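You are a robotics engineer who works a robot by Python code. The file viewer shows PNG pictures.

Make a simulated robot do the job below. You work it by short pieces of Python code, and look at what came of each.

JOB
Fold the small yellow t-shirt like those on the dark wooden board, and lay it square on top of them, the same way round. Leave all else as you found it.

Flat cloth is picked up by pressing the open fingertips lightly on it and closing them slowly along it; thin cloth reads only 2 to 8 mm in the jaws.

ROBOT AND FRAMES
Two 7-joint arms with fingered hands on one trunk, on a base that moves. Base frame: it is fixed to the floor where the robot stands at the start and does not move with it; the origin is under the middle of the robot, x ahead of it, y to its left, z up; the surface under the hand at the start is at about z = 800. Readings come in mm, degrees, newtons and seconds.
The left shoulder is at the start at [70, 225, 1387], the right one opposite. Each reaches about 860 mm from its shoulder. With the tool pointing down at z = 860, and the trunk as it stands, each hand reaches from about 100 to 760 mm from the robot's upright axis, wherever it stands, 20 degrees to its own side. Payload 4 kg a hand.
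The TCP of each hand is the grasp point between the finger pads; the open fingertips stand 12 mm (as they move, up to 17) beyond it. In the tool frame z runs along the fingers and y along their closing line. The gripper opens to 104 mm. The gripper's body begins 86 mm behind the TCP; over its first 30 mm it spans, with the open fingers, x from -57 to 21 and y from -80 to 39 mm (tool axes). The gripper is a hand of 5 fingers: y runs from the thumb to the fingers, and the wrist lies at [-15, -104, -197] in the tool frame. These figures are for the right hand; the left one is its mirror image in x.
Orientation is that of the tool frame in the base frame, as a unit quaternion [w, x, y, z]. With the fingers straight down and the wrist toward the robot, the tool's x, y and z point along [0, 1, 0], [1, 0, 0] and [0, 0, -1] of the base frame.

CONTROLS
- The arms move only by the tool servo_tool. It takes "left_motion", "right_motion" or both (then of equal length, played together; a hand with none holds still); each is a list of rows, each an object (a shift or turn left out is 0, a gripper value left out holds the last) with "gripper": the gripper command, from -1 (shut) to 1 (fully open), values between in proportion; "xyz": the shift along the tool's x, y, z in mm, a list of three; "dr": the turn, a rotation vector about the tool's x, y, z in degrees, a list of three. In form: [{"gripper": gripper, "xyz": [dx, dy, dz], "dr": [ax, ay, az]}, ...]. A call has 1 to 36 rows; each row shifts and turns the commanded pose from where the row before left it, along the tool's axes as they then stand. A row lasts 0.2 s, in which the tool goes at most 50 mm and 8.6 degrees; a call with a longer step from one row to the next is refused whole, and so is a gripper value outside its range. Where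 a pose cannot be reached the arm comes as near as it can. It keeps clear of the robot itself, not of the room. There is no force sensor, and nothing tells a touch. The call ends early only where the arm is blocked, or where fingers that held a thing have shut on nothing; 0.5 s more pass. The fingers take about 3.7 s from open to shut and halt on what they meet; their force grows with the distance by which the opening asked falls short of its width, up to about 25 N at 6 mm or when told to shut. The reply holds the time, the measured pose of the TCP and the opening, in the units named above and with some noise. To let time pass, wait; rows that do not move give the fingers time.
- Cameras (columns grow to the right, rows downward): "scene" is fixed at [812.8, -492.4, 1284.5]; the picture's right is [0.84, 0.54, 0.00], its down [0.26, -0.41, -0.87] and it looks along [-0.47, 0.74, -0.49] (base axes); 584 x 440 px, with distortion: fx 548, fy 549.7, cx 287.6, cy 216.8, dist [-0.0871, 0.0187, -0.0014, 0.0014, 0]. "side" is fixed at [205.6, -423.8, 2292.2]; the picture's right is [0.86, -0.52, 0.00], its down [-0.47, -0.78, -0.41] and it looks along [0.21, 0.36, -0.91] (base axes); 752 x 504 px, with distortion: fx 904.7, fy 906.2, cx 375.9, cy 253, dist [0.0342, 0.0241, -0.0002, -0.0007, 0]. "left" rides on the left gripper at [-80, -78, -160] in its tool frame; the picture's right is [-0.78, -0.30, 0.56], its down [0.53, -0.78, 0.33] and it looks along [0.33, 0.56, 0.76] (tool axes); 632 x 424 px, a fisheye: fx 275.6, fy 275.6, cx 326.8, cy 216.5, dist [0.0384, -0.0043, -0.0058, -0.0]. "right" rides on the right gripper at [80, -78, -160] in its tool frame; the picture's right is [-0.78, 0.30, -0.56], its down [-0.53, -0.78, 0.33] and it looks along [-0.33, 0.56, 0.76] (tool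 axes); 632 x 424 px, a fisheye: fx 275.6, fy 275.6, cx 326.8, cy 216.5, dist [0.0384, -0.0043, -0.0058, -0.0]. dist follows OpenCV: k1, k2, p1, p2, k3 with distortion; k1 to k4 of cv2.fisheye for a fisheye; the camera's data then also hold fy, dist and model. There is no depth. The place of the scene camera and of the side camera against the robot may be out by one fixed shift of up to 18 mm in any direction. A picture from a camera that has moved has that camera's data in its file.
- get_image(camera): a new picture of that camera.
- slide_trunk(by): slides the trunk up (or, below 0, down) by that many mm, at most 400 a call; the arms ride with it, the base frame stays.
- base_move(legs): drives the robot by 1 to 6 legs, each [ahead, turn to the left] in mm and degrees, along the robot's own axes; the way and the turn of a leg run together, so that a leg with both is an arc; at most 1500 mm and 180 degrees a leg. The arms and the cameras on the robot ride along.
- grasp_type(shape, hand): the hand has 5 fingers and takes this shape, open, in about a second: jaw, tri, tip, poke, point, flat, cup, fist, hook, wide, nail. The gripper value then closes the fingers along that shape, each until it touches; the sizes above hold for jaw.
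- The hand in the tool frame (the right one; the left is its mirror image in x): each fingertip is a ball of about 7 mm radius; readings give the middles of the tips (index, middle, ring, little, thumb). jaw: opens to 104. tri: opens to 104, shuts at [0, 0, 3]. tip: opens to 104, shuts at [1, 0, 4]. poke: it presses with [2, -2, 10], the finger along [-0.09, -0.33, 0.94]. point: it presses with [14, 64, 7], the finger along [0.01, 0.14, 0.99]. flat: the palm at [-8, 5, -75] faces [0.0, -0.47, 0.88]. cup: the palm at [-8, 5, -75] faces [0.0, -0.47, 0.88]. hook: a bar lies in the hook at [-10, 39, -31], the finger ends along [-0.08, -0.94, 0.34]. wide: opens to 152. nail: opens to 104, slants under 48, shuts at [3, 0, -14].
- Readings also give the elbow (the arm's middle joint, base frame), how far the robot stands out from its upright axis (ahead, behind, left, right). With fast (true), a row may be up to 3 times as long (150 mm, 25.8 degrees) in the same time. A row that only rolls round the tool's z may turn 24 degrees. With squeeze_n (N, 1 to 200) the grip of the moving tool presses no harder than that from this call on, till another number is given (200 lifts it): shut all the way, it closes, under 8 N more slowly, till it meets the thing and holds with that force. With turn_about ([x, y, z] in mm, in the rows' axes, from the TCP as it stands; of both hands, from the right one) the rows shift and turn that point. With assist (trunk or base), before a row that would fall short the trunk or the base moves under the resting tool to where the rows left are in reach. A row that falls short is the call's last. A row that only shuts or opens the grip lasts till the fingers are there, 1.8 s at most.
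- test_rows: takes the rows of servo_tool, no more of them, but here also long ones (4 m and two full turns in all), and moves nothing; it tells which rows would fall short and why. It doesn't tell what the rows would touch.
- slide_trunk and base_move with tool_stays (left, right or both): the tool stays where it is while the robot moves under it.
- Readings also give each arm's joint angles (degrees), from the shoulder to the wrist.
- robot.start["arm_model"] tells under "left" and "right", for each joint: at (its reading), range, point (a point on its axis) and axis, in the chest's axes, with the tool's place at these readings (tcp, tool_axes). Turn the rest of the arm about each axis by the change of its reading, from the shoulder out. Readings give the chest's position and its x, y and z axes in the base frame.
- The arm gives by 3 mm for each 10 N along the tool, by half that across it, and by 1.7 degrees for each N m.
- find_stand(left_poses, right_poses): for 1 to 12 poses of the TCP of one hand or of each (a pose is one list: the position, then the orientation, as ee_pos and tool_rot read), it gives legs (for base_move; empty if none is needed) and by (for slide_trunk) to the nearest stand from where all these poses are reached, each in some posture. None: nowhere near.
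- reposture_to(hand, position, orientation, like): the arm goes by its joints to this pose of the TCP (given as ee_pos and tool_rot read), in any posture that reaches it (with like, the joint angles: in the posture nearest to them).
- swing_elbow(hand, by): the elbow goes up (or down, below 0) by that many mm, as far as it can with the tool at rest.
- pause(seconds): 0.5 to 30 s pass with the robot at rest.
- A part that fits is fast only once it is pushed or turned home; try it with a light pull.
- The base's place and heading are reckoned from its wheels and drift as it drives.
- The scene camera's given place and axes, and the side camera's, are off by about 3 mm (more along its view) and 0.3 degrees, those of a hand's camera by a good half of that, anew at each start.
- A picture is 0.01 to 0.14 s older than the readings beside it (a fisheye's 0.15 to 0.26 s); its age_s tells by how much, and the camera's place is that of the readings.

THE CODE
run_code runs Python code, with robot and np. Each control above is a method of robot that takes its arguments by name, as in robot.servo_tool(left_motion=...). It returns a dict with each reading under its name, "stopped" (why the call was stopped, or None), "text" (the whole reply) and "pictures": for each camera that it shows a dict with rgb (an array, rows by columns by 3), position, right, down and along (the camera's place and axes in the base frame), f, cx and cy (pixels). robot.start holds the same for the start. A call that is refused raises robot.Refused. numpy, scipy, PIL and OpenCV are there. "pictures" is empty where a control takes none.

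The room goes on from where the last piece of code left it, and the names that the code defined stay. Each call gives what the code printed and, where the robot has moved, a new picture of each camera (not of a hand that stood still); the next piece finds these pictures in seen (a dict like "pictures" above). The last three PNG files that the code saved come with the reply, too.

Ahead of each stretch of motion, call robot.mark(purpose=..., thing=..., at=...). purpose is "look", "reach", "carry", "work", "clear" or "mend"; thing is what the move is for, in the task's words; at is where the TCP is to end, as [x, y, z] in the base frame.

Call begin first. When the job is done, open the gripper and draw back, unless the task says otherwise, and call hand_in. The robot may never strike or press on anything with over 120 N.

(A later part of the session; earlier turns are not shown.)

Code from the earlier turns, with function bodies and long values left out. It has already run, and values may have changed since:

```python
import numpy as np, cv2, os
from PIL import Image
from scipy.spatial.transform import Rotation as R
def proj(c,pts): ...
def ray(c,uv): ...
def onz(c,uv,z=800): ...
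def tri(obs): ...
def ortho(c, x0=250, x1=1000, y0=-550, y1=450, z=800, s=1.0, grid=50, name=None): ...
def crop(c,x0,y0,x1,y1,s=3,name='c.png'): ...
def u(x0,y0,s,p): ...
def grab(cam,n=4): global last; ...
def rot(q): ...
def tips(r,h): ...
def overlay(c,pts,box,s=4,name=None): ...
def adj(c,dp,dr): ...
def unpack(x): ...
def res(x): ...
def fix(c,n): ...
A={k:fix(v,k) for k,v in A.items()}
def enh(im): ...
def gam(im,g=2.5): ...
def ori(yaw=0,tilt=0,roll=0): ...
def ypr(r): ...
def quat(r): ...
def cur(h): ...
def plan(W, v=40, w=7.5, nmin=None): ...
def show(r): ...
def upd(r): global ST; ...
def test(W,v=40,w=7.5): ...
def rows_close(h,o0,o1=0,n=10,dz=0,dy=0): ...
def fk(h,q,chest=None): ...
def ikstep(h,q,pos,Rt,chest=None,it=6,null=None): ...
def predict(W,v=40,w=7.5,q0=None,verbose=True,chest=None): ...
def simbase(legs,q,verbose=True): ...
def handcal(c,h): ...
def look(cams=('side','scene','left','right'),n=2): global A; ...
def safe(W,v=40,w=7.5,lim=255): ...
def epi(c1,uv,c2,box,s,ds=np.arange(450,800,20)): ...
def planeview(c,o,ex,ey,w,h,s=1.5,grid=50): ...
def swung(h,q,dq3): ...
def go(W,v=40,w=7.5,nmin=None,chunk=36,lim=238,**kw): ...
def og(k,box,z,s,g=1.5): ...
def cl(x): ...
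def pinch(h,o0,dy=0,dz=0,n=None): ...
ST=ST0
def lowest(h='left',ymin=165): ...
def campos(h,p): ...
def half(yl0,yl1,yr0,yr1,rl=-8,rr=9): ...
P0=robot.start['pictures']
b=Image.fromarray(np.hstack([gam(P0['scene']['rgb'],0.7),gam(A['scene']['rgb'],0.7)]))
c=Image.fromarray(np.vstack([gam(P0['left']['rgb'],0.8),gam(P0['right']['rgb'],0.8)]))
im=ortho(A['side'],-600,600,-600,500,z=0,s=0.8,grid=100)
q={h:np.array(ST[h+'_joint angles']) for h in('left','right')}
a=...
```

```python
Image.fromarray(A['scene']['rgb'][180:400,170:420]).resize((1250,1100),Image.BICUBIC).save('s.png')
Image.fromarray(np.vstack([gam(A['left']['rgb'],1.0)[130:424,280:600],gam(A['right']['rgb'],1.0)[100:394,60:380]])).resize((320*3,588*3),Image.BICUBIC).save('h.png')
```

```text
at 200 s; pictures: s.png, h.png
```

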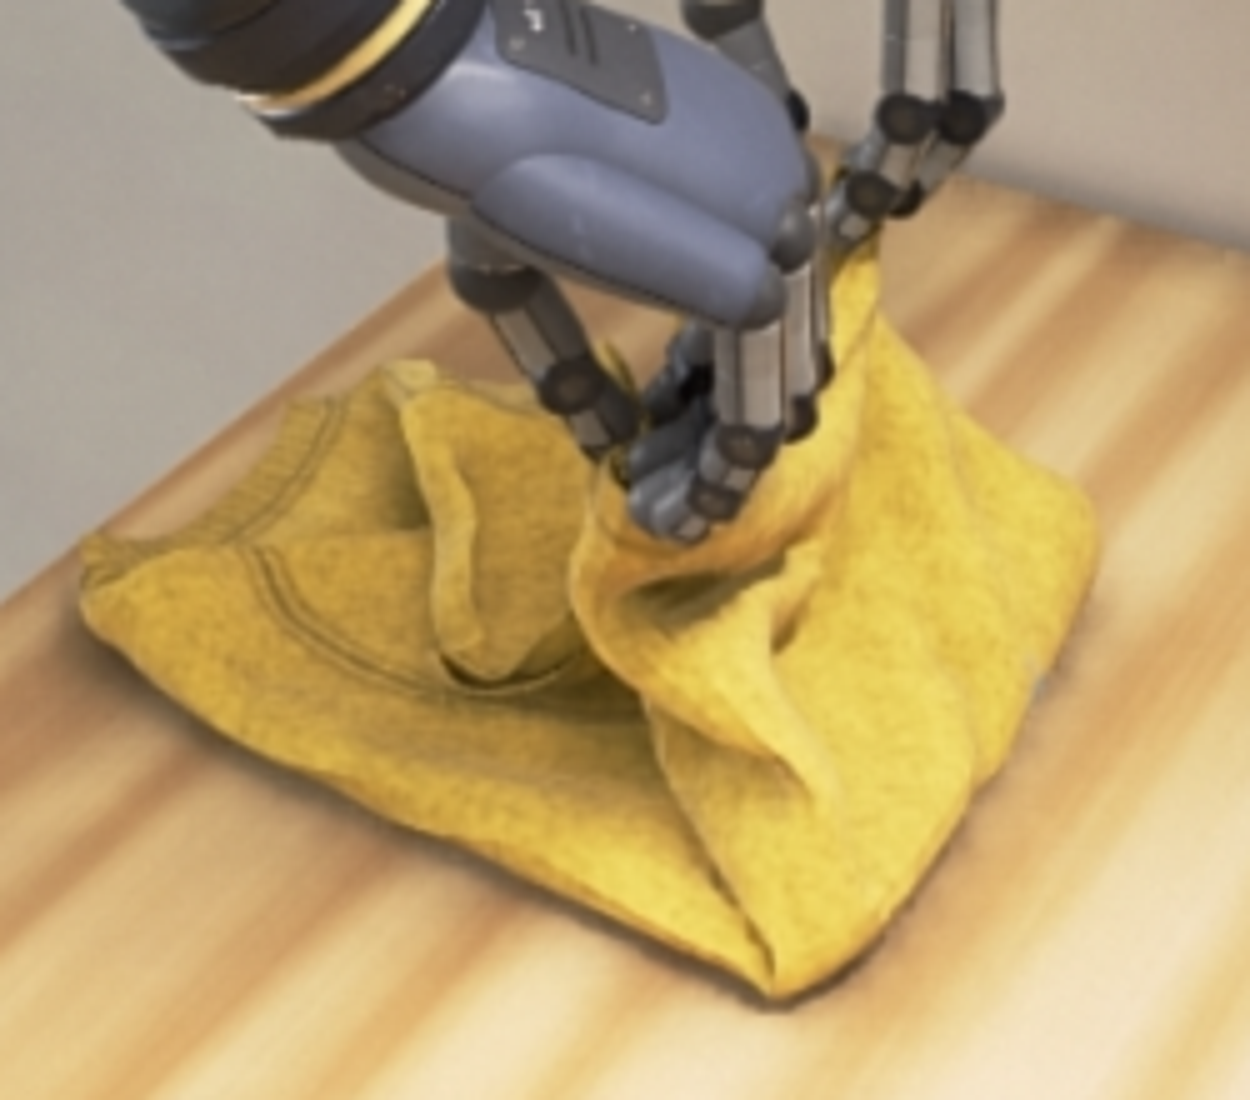

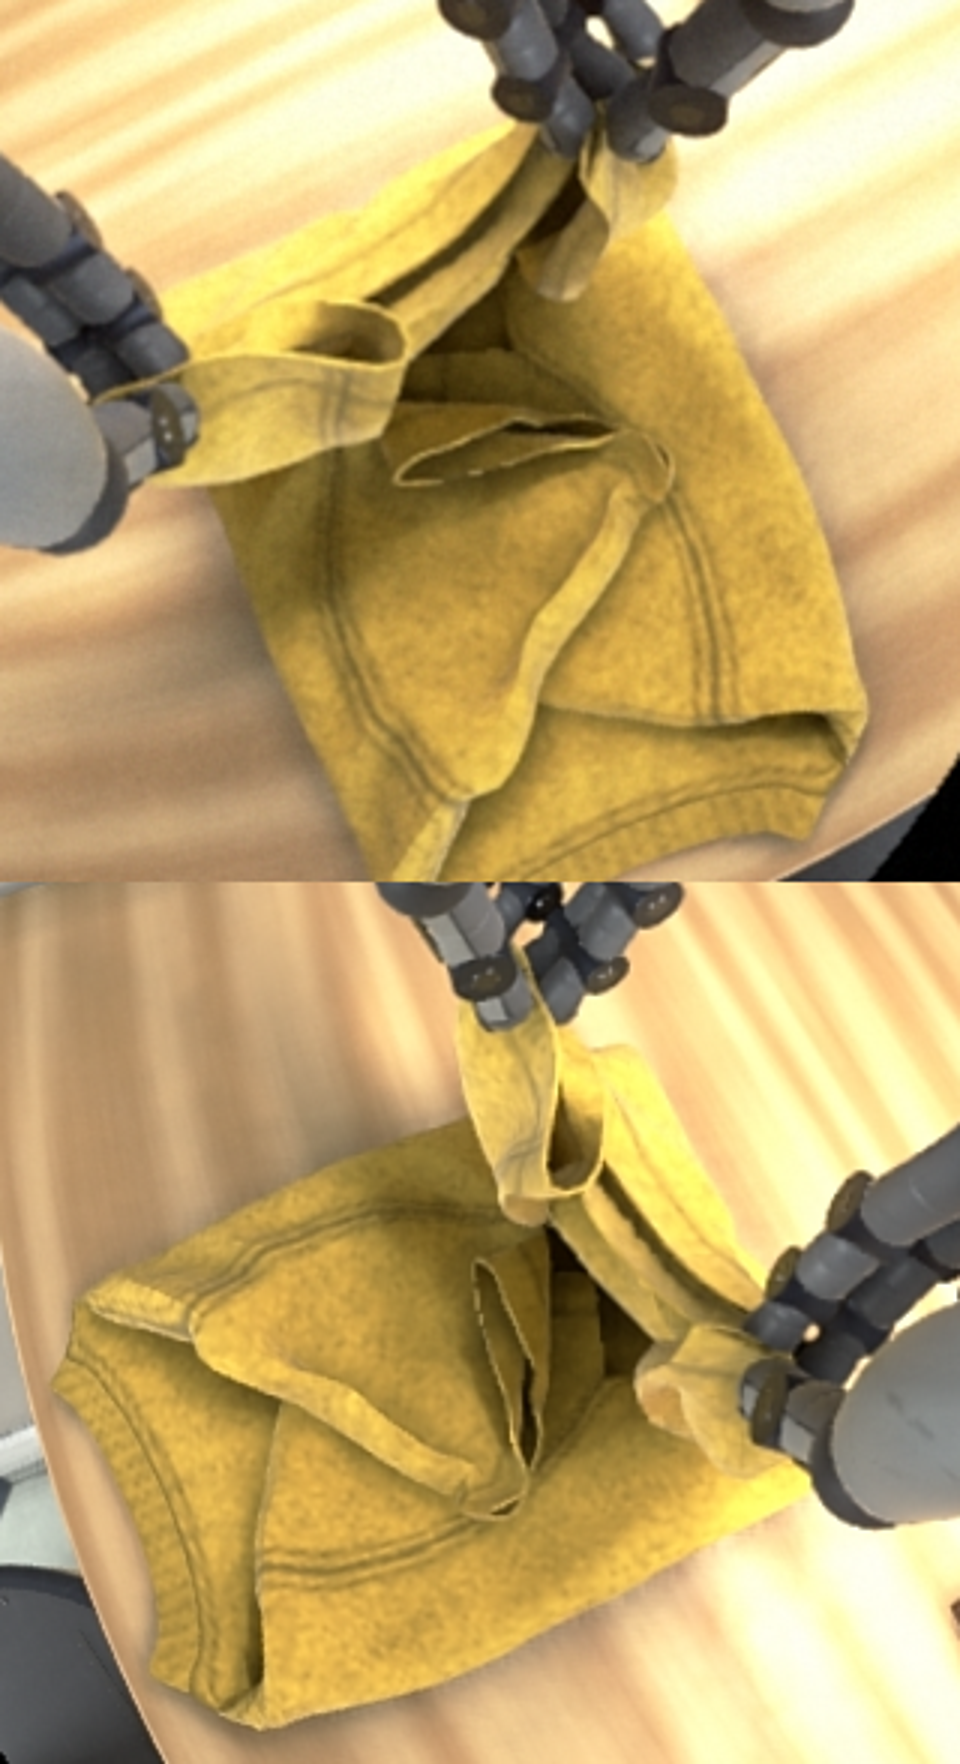

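```python
W={'left':[[475,88,912,8,3,-8,0],[425,86,872,10,6,-8,0]],'right':[[480,-39,914,39,3,10,0],[420,-45,872,38,6,10,0]]}
safe(W,v=25)
r=go(W,v=25,chunk=3,lim=240)
look()
Image.fromarray(og('side',(300,680,-130,200),812,2.8,1.0)).save('o.png')
Image.fromarray(A['scene']['rgb'][180:400,140:420]).resize((1120,880),Image.BICUBIC).save('s.png')
Image.fromarray(np.vstack([gam(A['left']['rgb'],1.0)[100:424,250:620],gam(A['right']['rgb'],1.0)[70:394,40:410]])).resize((370*2,648*2),Image.BICUBIC).save('h.png')
```

```text
left n 6 elbow y 216.0 219.0 zmin 968.0 end [ 19. 219. 968.] q [  4.  16. -30. 115.  -1. -69.  36.] margin [ 70.  34. 117.  29. 153.  36. 136.] err 0.0
right n 6 elbow y -466.0 -435.0 zmin 1086.0 end [ 311. -466. 1086.] q [ 39.  41. -77. 116.  16. -52.  61.] margin [105.  60.  70.  28. 121.  62. 111.] err 0.0
t 201.5 stopped None out [570.0, 270.0, 370.0, 490.0] chest [-16.6, -102.8, 1287.2] base [-13.5, -102.9, 12.9]
  left [470.0, 87.6, 910.8] [ 8.3  3.1 -8.1] w 4.8 elb [85.0, 225.0, 982.0] [15.6, 14.3, -30.6, 110.5, 7.2, -77.6, 33.4]
  right [474.5, -39.9, 913.0] [38.9  3.1 10.3] w 5.7 elb [345.0, -452.0, 1118.0] [49.3, 39.9, -75.4, 110.5, 33.8, -53.3, 52.2]
t 202.7 stopped None out [520.0, 270.0, 380.0, 500.0] chest [-17.7, -102.9, 1286.8] base [-13.5, -102.9, 12.9]
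  left [423.3, 85.2, 872.4] [10.   5.8 -7.9] w 4.8 elb [21.0, 226.0, 970.0] [4.3, 17.0, -31.8, 115.4, -0.8, -69.7, 37.4]
  right [418.5, -45.1, 872.9] [38.   6.1  9.9] w 5.7 elb [309.0, -466.0, 1085.0] [38.6, 41.1, -76.9, 116.3, 15.7, -52.5, 61.4]
at 203 s; pictures: scene, right, left, side, o.png, s.png, h.png
```

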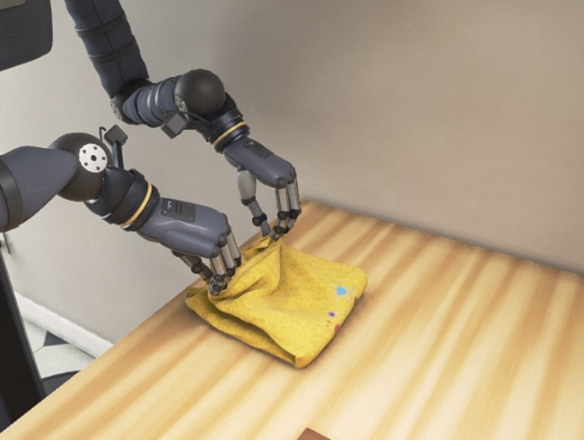

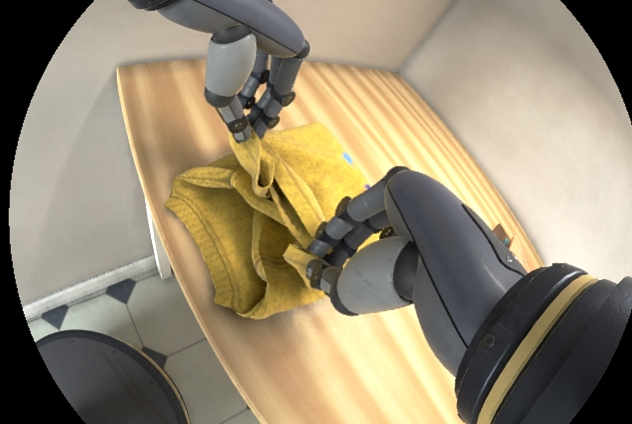

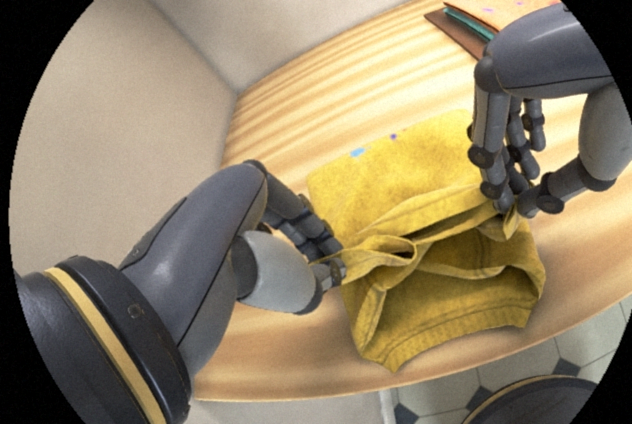

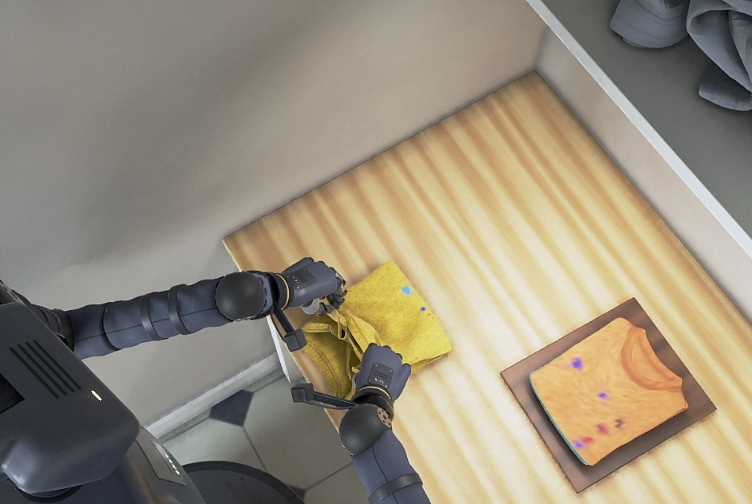

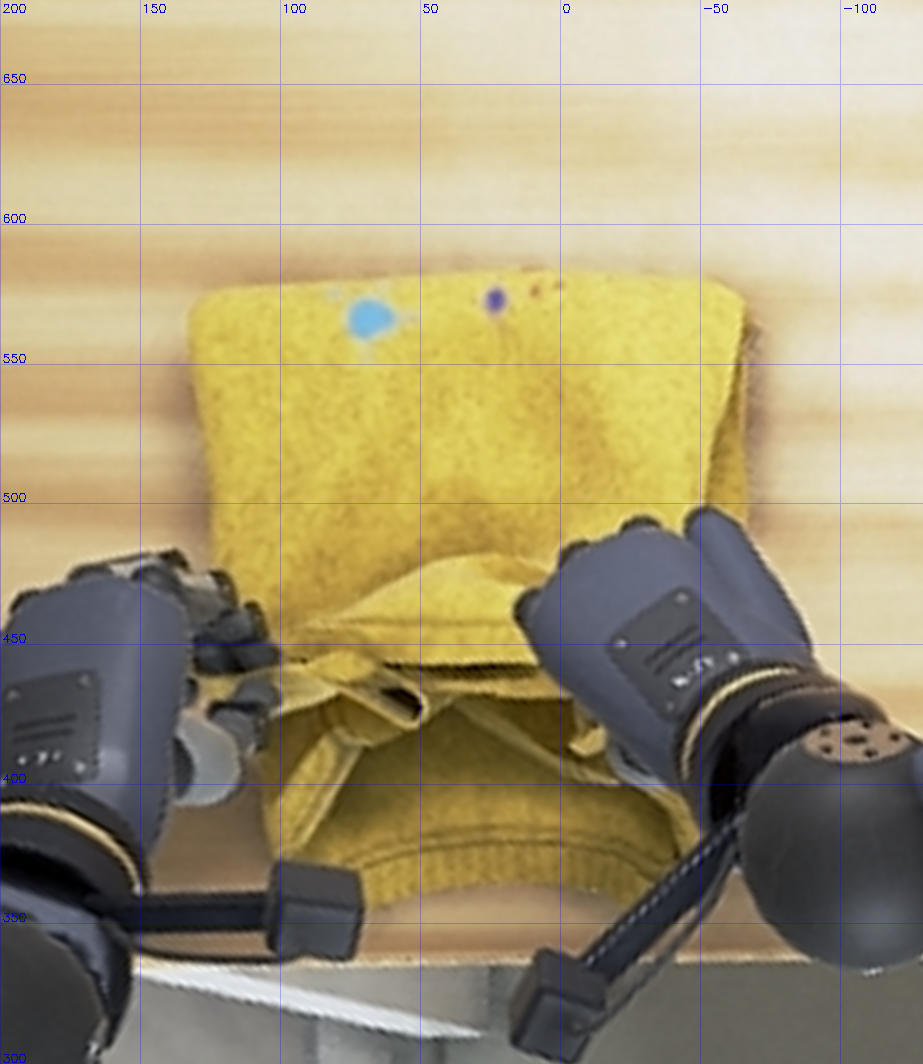

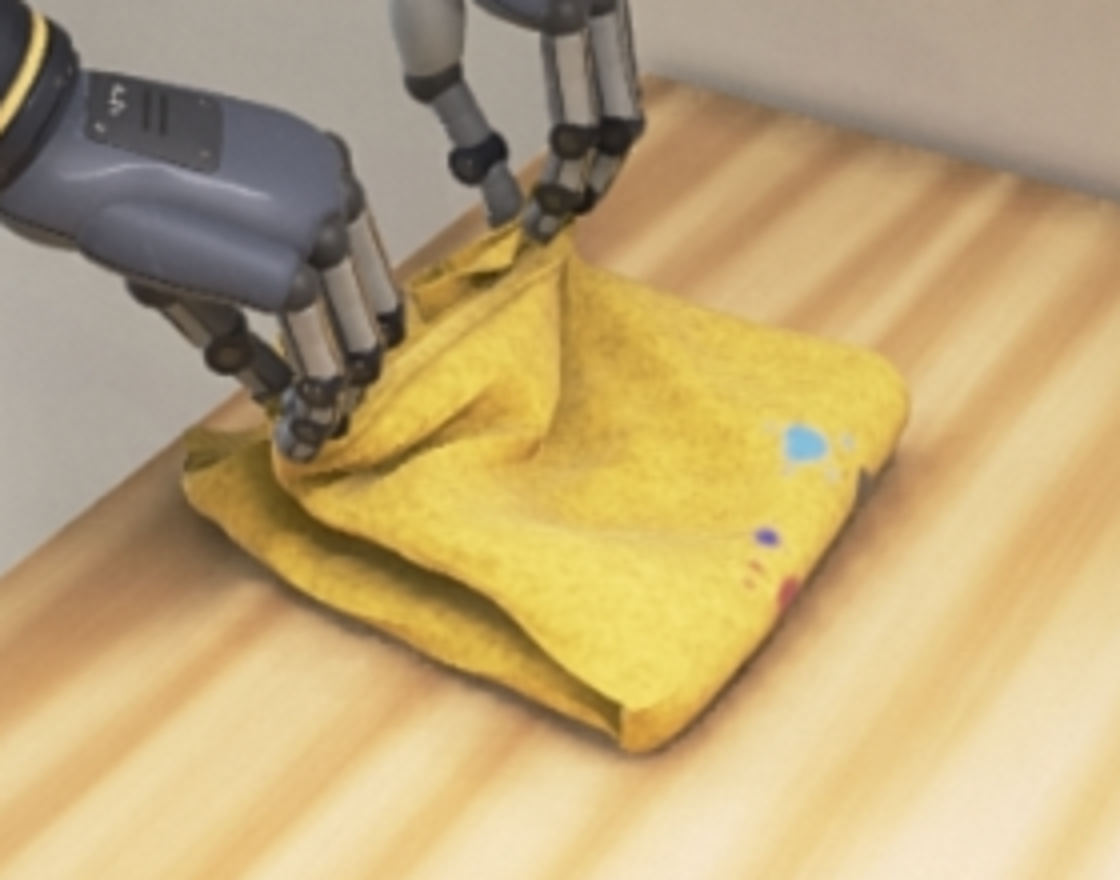

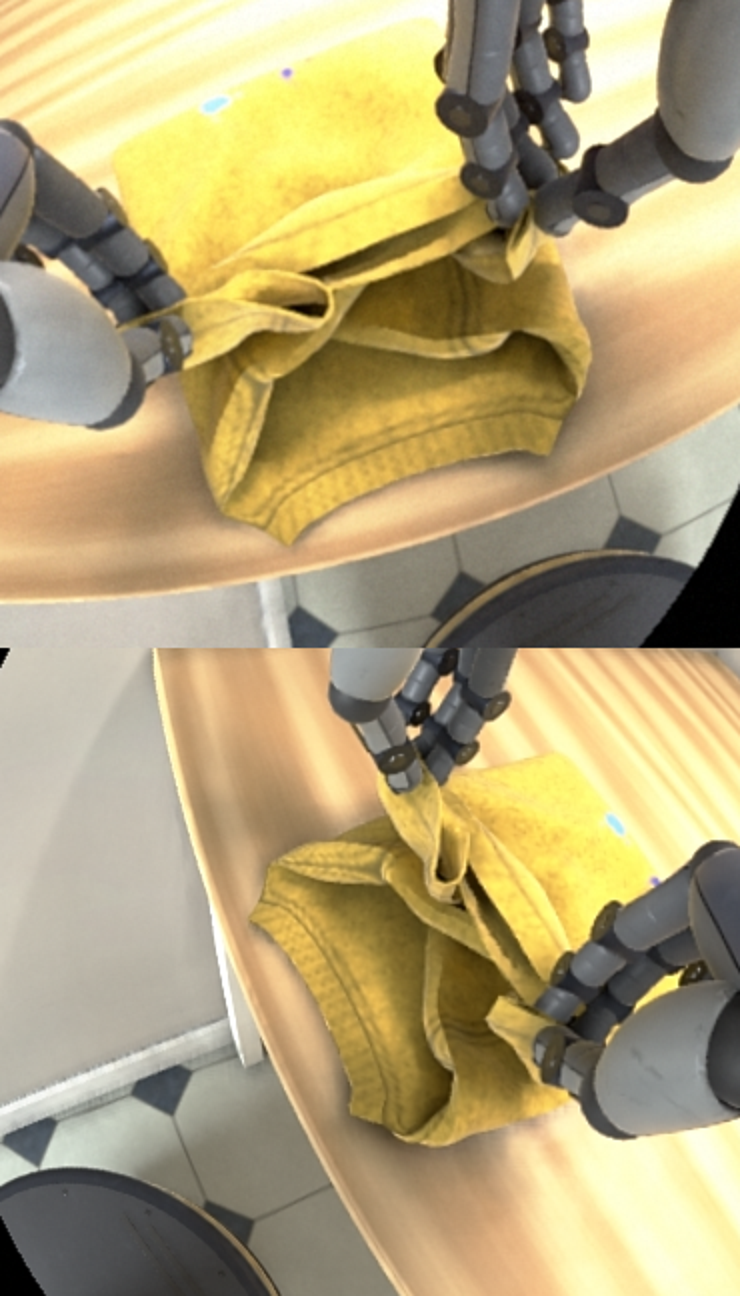

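```python
robot.mark(purpose='work',thing='fold the hem of the yellow t-shirt onto the shoulders',at=[397,85,838])
W={'left':[[405,85,856,10,7,-8,0],[397,85,838,10,8,-8,0]],'right':[[399,-46,856,36,7,10,0],[391,-46,838,35,8,10,0]]}
safe(W,v=14)
r=go(W,v=14)
look()
def views(n=''):
    Image.fromarray(og('side',(300,680,-130,200),815,2.8,1.0)).save('o.png')
    Image.fromarray(A['scene']['rgb'][180:400,140:420]).resize((1120,880),Image.BICUBIC).save('s.png')
    Image.fromarray(np.vstack([gam(A['left']['rgb'],1.2)[100:400,250:620],gam(A['right']['rgb'],1.2)[70:370,60:430]])).resize((int(370*2.6),int(600*2.6)),Image.BICUBIC).save('h.png')
views()
```

```text
left n 4 elbow y 227.0 227.0 zmin 970.0 end [-21. 227. 971.] q [ -3.  19. -32. 115.  -6. -61.  40.] margin [ 63.  41. 115.  28. 158.  47. 132.] err 0.0
right n 4 elbow y -467.0 -466.0 zmin 1059.0 end [ 279. -466. 1059.] q [ 30.  40. -77. 116.   2. -52.  68.] margin [ 96.  63.  70.  27. 152.  62. 104.] err 0.0
t 203.9 stopped None out [490.0, 270.0, 390.0, 490.0] chest [-17.6, -102.9, 1286.8] base [-13.5, -102.9, 12.9]
  left [397.5, 85.3, 838.1] [10.1  8.2 -8.4] w 4.8 elb [-22.0, 227.0, 971.0] [-3.1, 19.0, -32.0, 114.9, -5.8, -60.1, 39.9]
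  right [391.3, -46.2, 838.0] [35.2  8.1  9.8] w 5.7 elb [278.0, -466.0, 1058.0] [29.7, 39.7, -76.5, 115.6, 2.2, -52.0, 67.3]
at 204 s; pictures: scene, right, left, side, o.png, s.png, h.png
```

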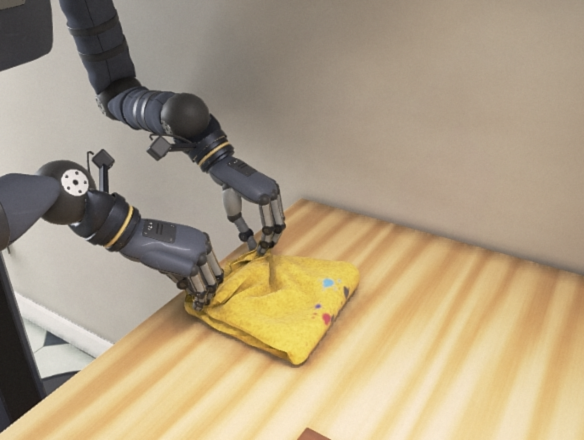

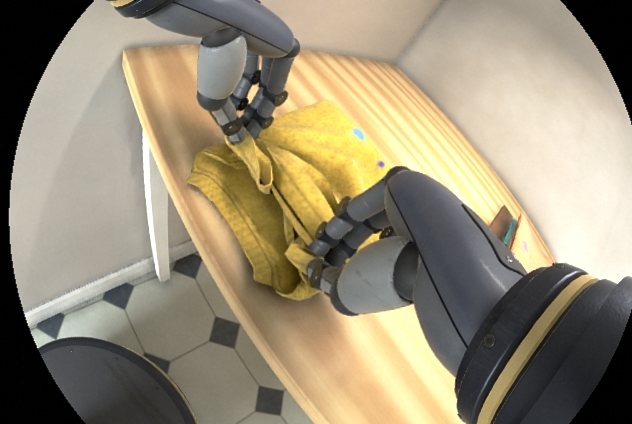

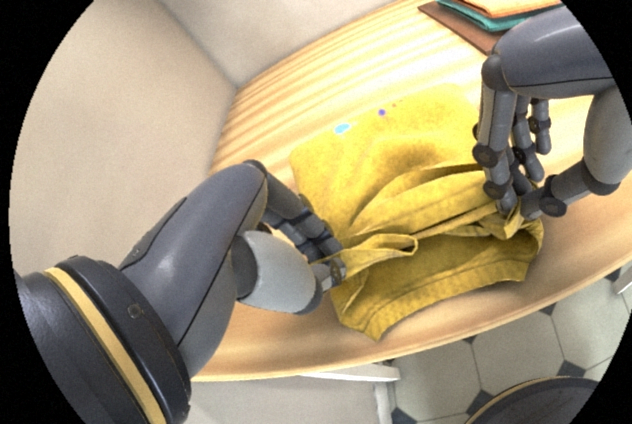

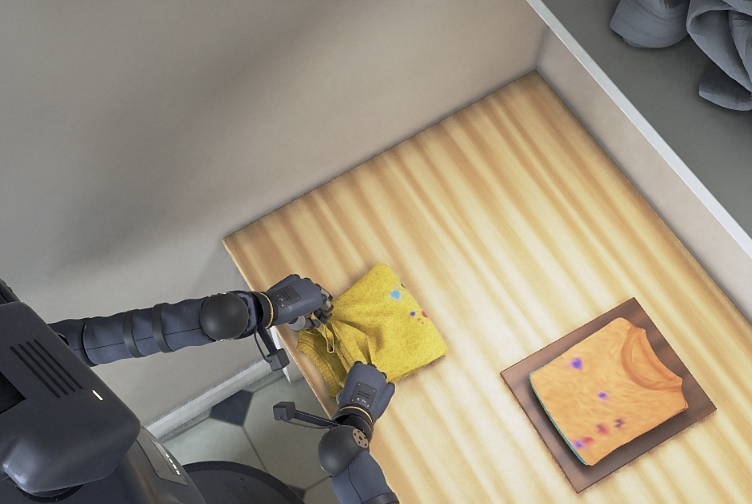

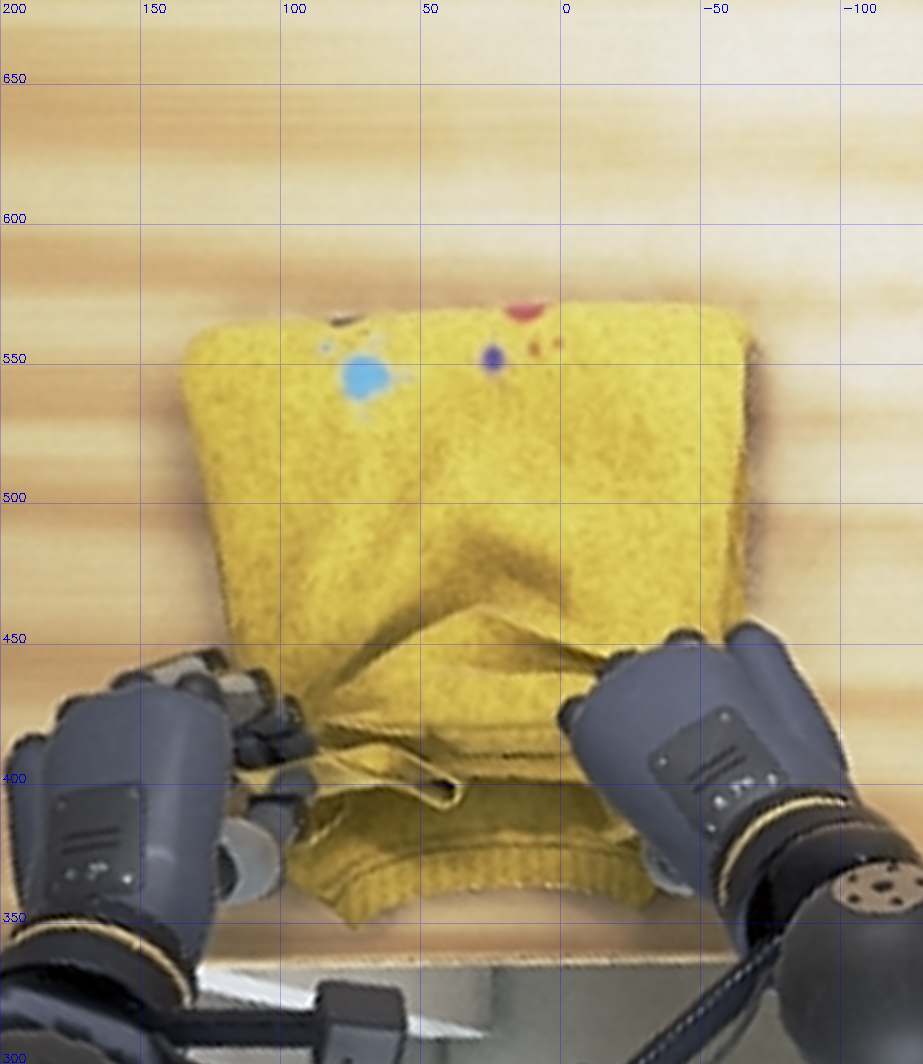

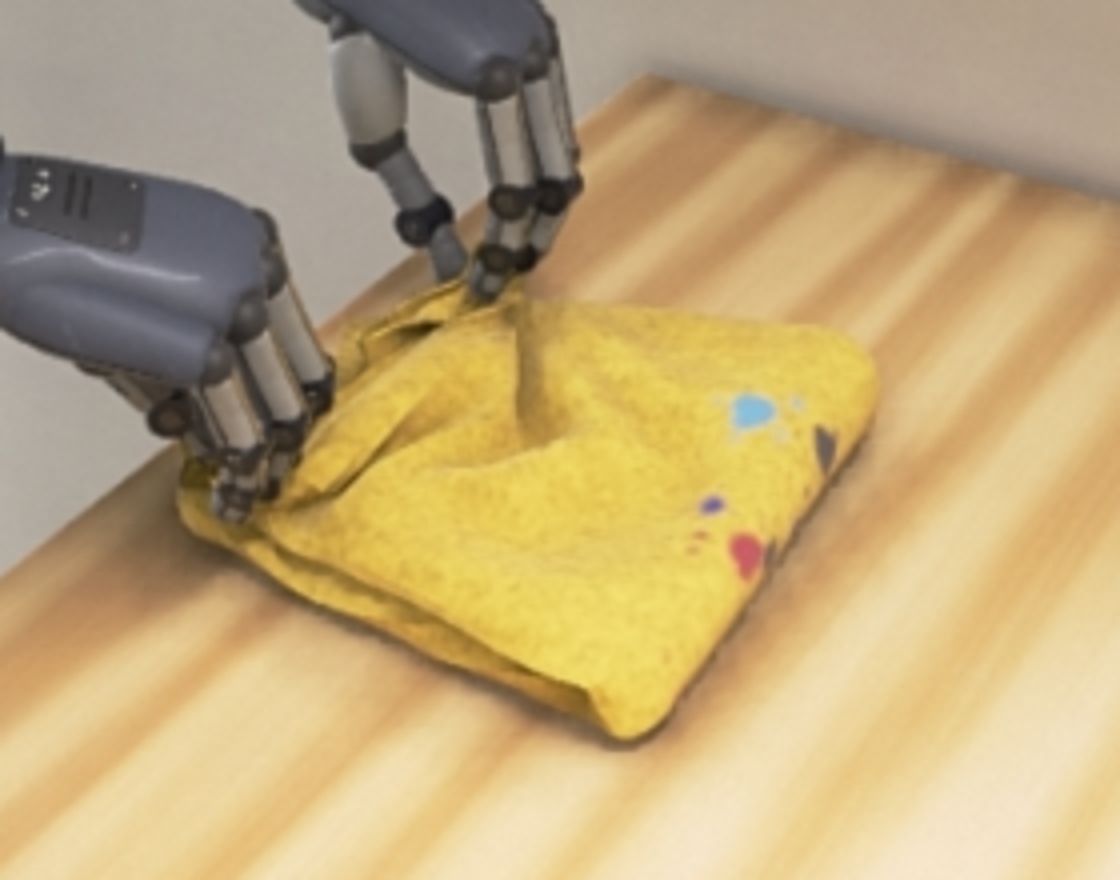

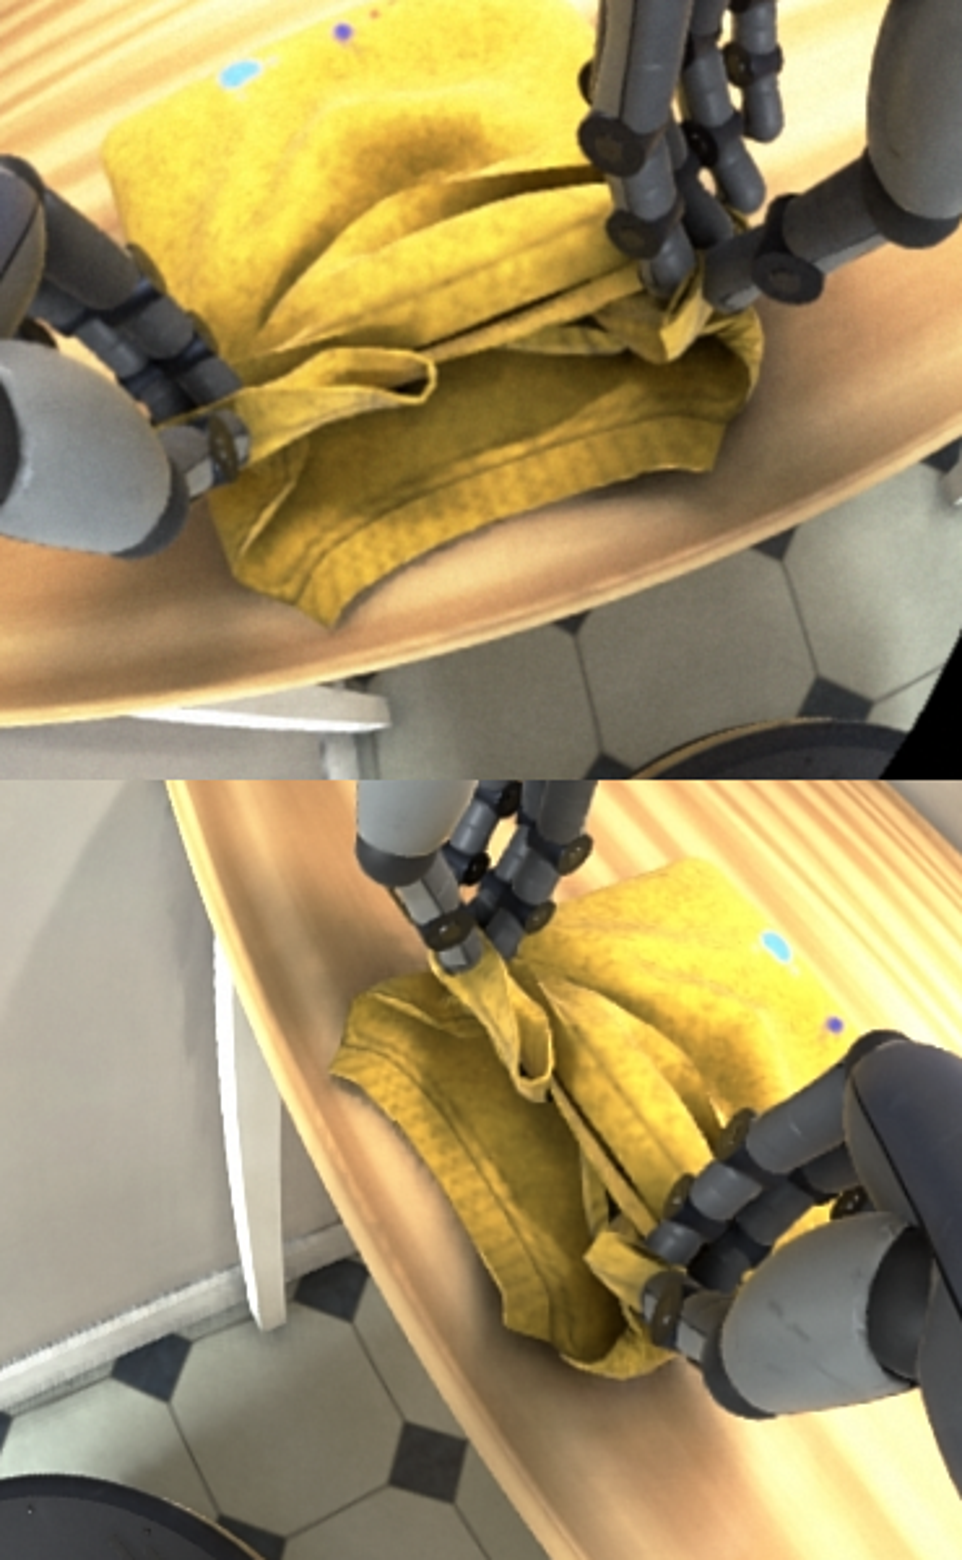

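```python
for yl,tl,rl,yr,tr,rr in [(0,-15,-10,15,-15,10),(0,-15,-11,15,-12,12),(0,-15,-12,15,-10,12),(3,-15,-11,20,-10,12),(3,-15,-12,20,-12,13),(0,20,-10,15,20,10),(0,40,-10,15,40,10),(-8,40,-8,8,40,8)]:
    l=campos('left',[555,100,815,yl,tl,rl]);r=campos('right',[562,-33,815,yr,tr,rr])
    print(yl,tl,rl,yr,tr,rr,(l-r).round(),np.linalg.norm(l-r).round())
TL=np.array([[-5.5,26.5,4.5],[10.4,26.7,3.8],[27.9,28.2,-0.5],[42.7,30.6,-12.3],[0.4,-28.9,3.6]]);TR=TL*[-1,1,1]
print((np.array([555,100,818])+ori(3,-14,-11).apply(TL)).round(1))
print((np.array([562,-33,818])+ori(18,-12,12).apply(TR)).round(1))
W={'left':[[378,83,845,10,8,-8,28],[385,84,885,9,5,-8,36],[480,94,895,5,-6,-10,40],[555,100,860,3,-14,-11,40],[555,100,820,3,-14,-11,40]],
   'right':[[375,-56,845,35,8,10,28],[383,-55,885,33,5,10,36],[483,-42,895,25,-5,11,40],[562,-33,860,18,-12,12,40],[562,-33,820,18,-12,12,40]]}
o=predict(W,v=35);print(o['left']['E'].round());print(o['left']['Q'].round())
test(W,v=35);
```

```text
0 -15 -10 15 -15 10 [ 5. 41.  0.] 41.0
0 -15 -11 15 -12 12 [13. 52.  1.] 54.0
0 -15 -12 15 -10 12 [19. 57.  3.] 60.0
3 -15 -11 20 -10 12 [24. 57.  3.] 62.0
3 -15 -12 20 -12 13 [17. 61.  1.] 63.0
0 20 -10 15 20 10 [ 2. 67.  0.] 67.0
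0 40 -10 15 40 10 [ 0. 77.  0.] 77.0
-8 40 -8 8 40 8 [-7. 67.  0.] 68.0
[[580.2  95.1 808.3]
 [579.  110.8 806. ]
 [579.7 128.8 806.5]
 [583.3 145.8 814.4]
 [526.1  98.2 821.5]]
[[584.1 -19.2 809.3]
 [588.6 -34.2 806.7]
 [595.6 -50.9 806.9]
 [604.8 -65.7 814.7]
 [534.3 -41.6 820.5]]
left n 9 elbow y 201.0 235.0 zmin 972.0 end [ 191.  201. 1026.] q [ 35.   6. -30.  66.  24. -69.  18.] margin [ 60.  29. 115.  21. 139.  34. 132.] err 0.0
right n 9 elbow y -478.0 -363.0 zmin 1060.0 end [ 356. -363. 1085.] q [ 48.  23. -70.  75.  41. -57.  52.] margin [ 94.  46.  70.  20. 121.  50. 104.] err 0.0
[[ -38.  228.  973.]
 [ -14.  233.  972.]
 [  16.  235.  973.]
 [  61.  235.  979.]
 [ 106.  231.  990.]
 [ 145.  224. 1005.]
 [ 182.  214. 1024.]
 [ 194.  207. 1030.]
 [ 191.  201. 1026.]]
[[ -6.  20. -32. 119.  -7. -62.  40.]
 [ -2.  20. -31. 123.  -2. -71.  38.]
 [  4.  19. -31. 121.   4. -76.  35.]
 [ 12.  17. -30. 113.  11. -79.  32.]
 [ 20.  14. -29. 104.  17. -81.  29.]
 [ 27.  12. -29.  93.  21. -81.  26.]
 [ 34.   8. -29.  79.  24. -79.  22.]
 [ 36.   7. -29.  71.  25. -75.  20.]
 [ 35.   6. -30.  66.  24. -69.  18.]]
9 every row is in reach
left fingertips at the last pose, as now bent (base frame): [[566.0, 98.0, 813.0], [562.0, 111.0, 813.0], [558.0, 127.0, 814.0], [561.0, 145.0, 822.0], [552.0, 101.0, 819.0]]
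right fingertips at the last pose, as now bent (base frame): [[570.0, -24.0, 815.0], [572.0, -41.0, 812.0], [574.0, -57.0, 812.0], [584.0, -72.0, 820.0], [559.0, -33.0, 818.0]]
at 204 s; pictures: scene, side
```

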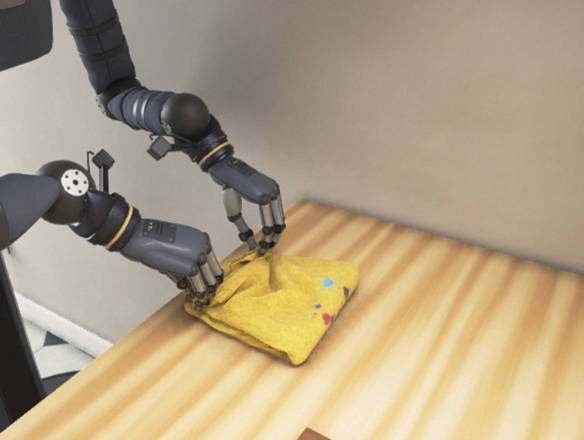

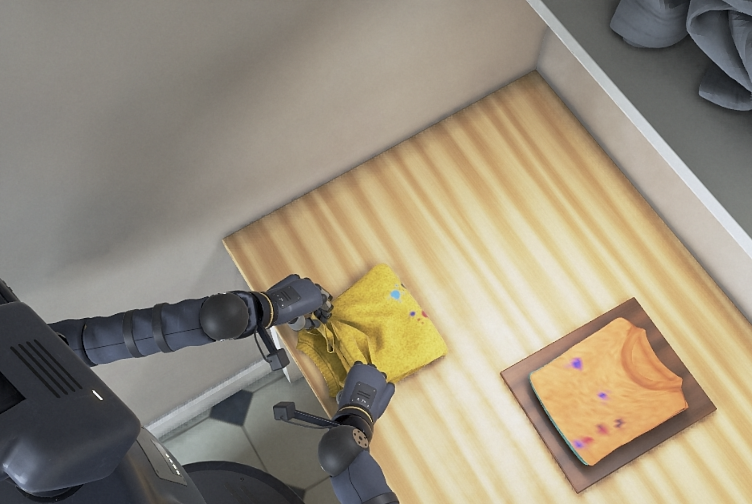

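```python
robot.mark(purpose='clear',thing='hem of the yellow t-shirt',at=[380,84,875])
W={'left':[[384,83,836,10,8,-8,24],[377,83,850,10,8,-8,30],[385,84,882,9,5,-8,36]],
   'right':[[379,-53,836,35,8,10,24],[372,-55,850,35,8,10,30],[382,-54,882,33,5,10,36]]}
r=go(W,v=25,nmin=[5,2,2],chunk=36)
look();views()
```

```text
t 206.4 stopped None out [500.0, 270.0, 400.0, 500.0] chest [-16.8, -102.9, 1286.9] base [-13.5, -102.9, 12.9]
  left [385.5, 84.1, 881.4] [ 8.9  5.1 -7.7] w 34.2 elb [-8.0, 236.0, 973.0] [-0.3, 20.0, -31.8, 122.8, -0.9, -72.2, 37.7]
  right [381.9, -53.5, 881.5] [32.9  4.7 10.3] w 34.9 elb [291.0, -471.0, 1072.0] [33.3, 41.2, -75.4, 123.8, 9.5, -61.9, 67.4]
at 206 s; pictures: scene, right, left, side, o.png, s.png, h.png
```

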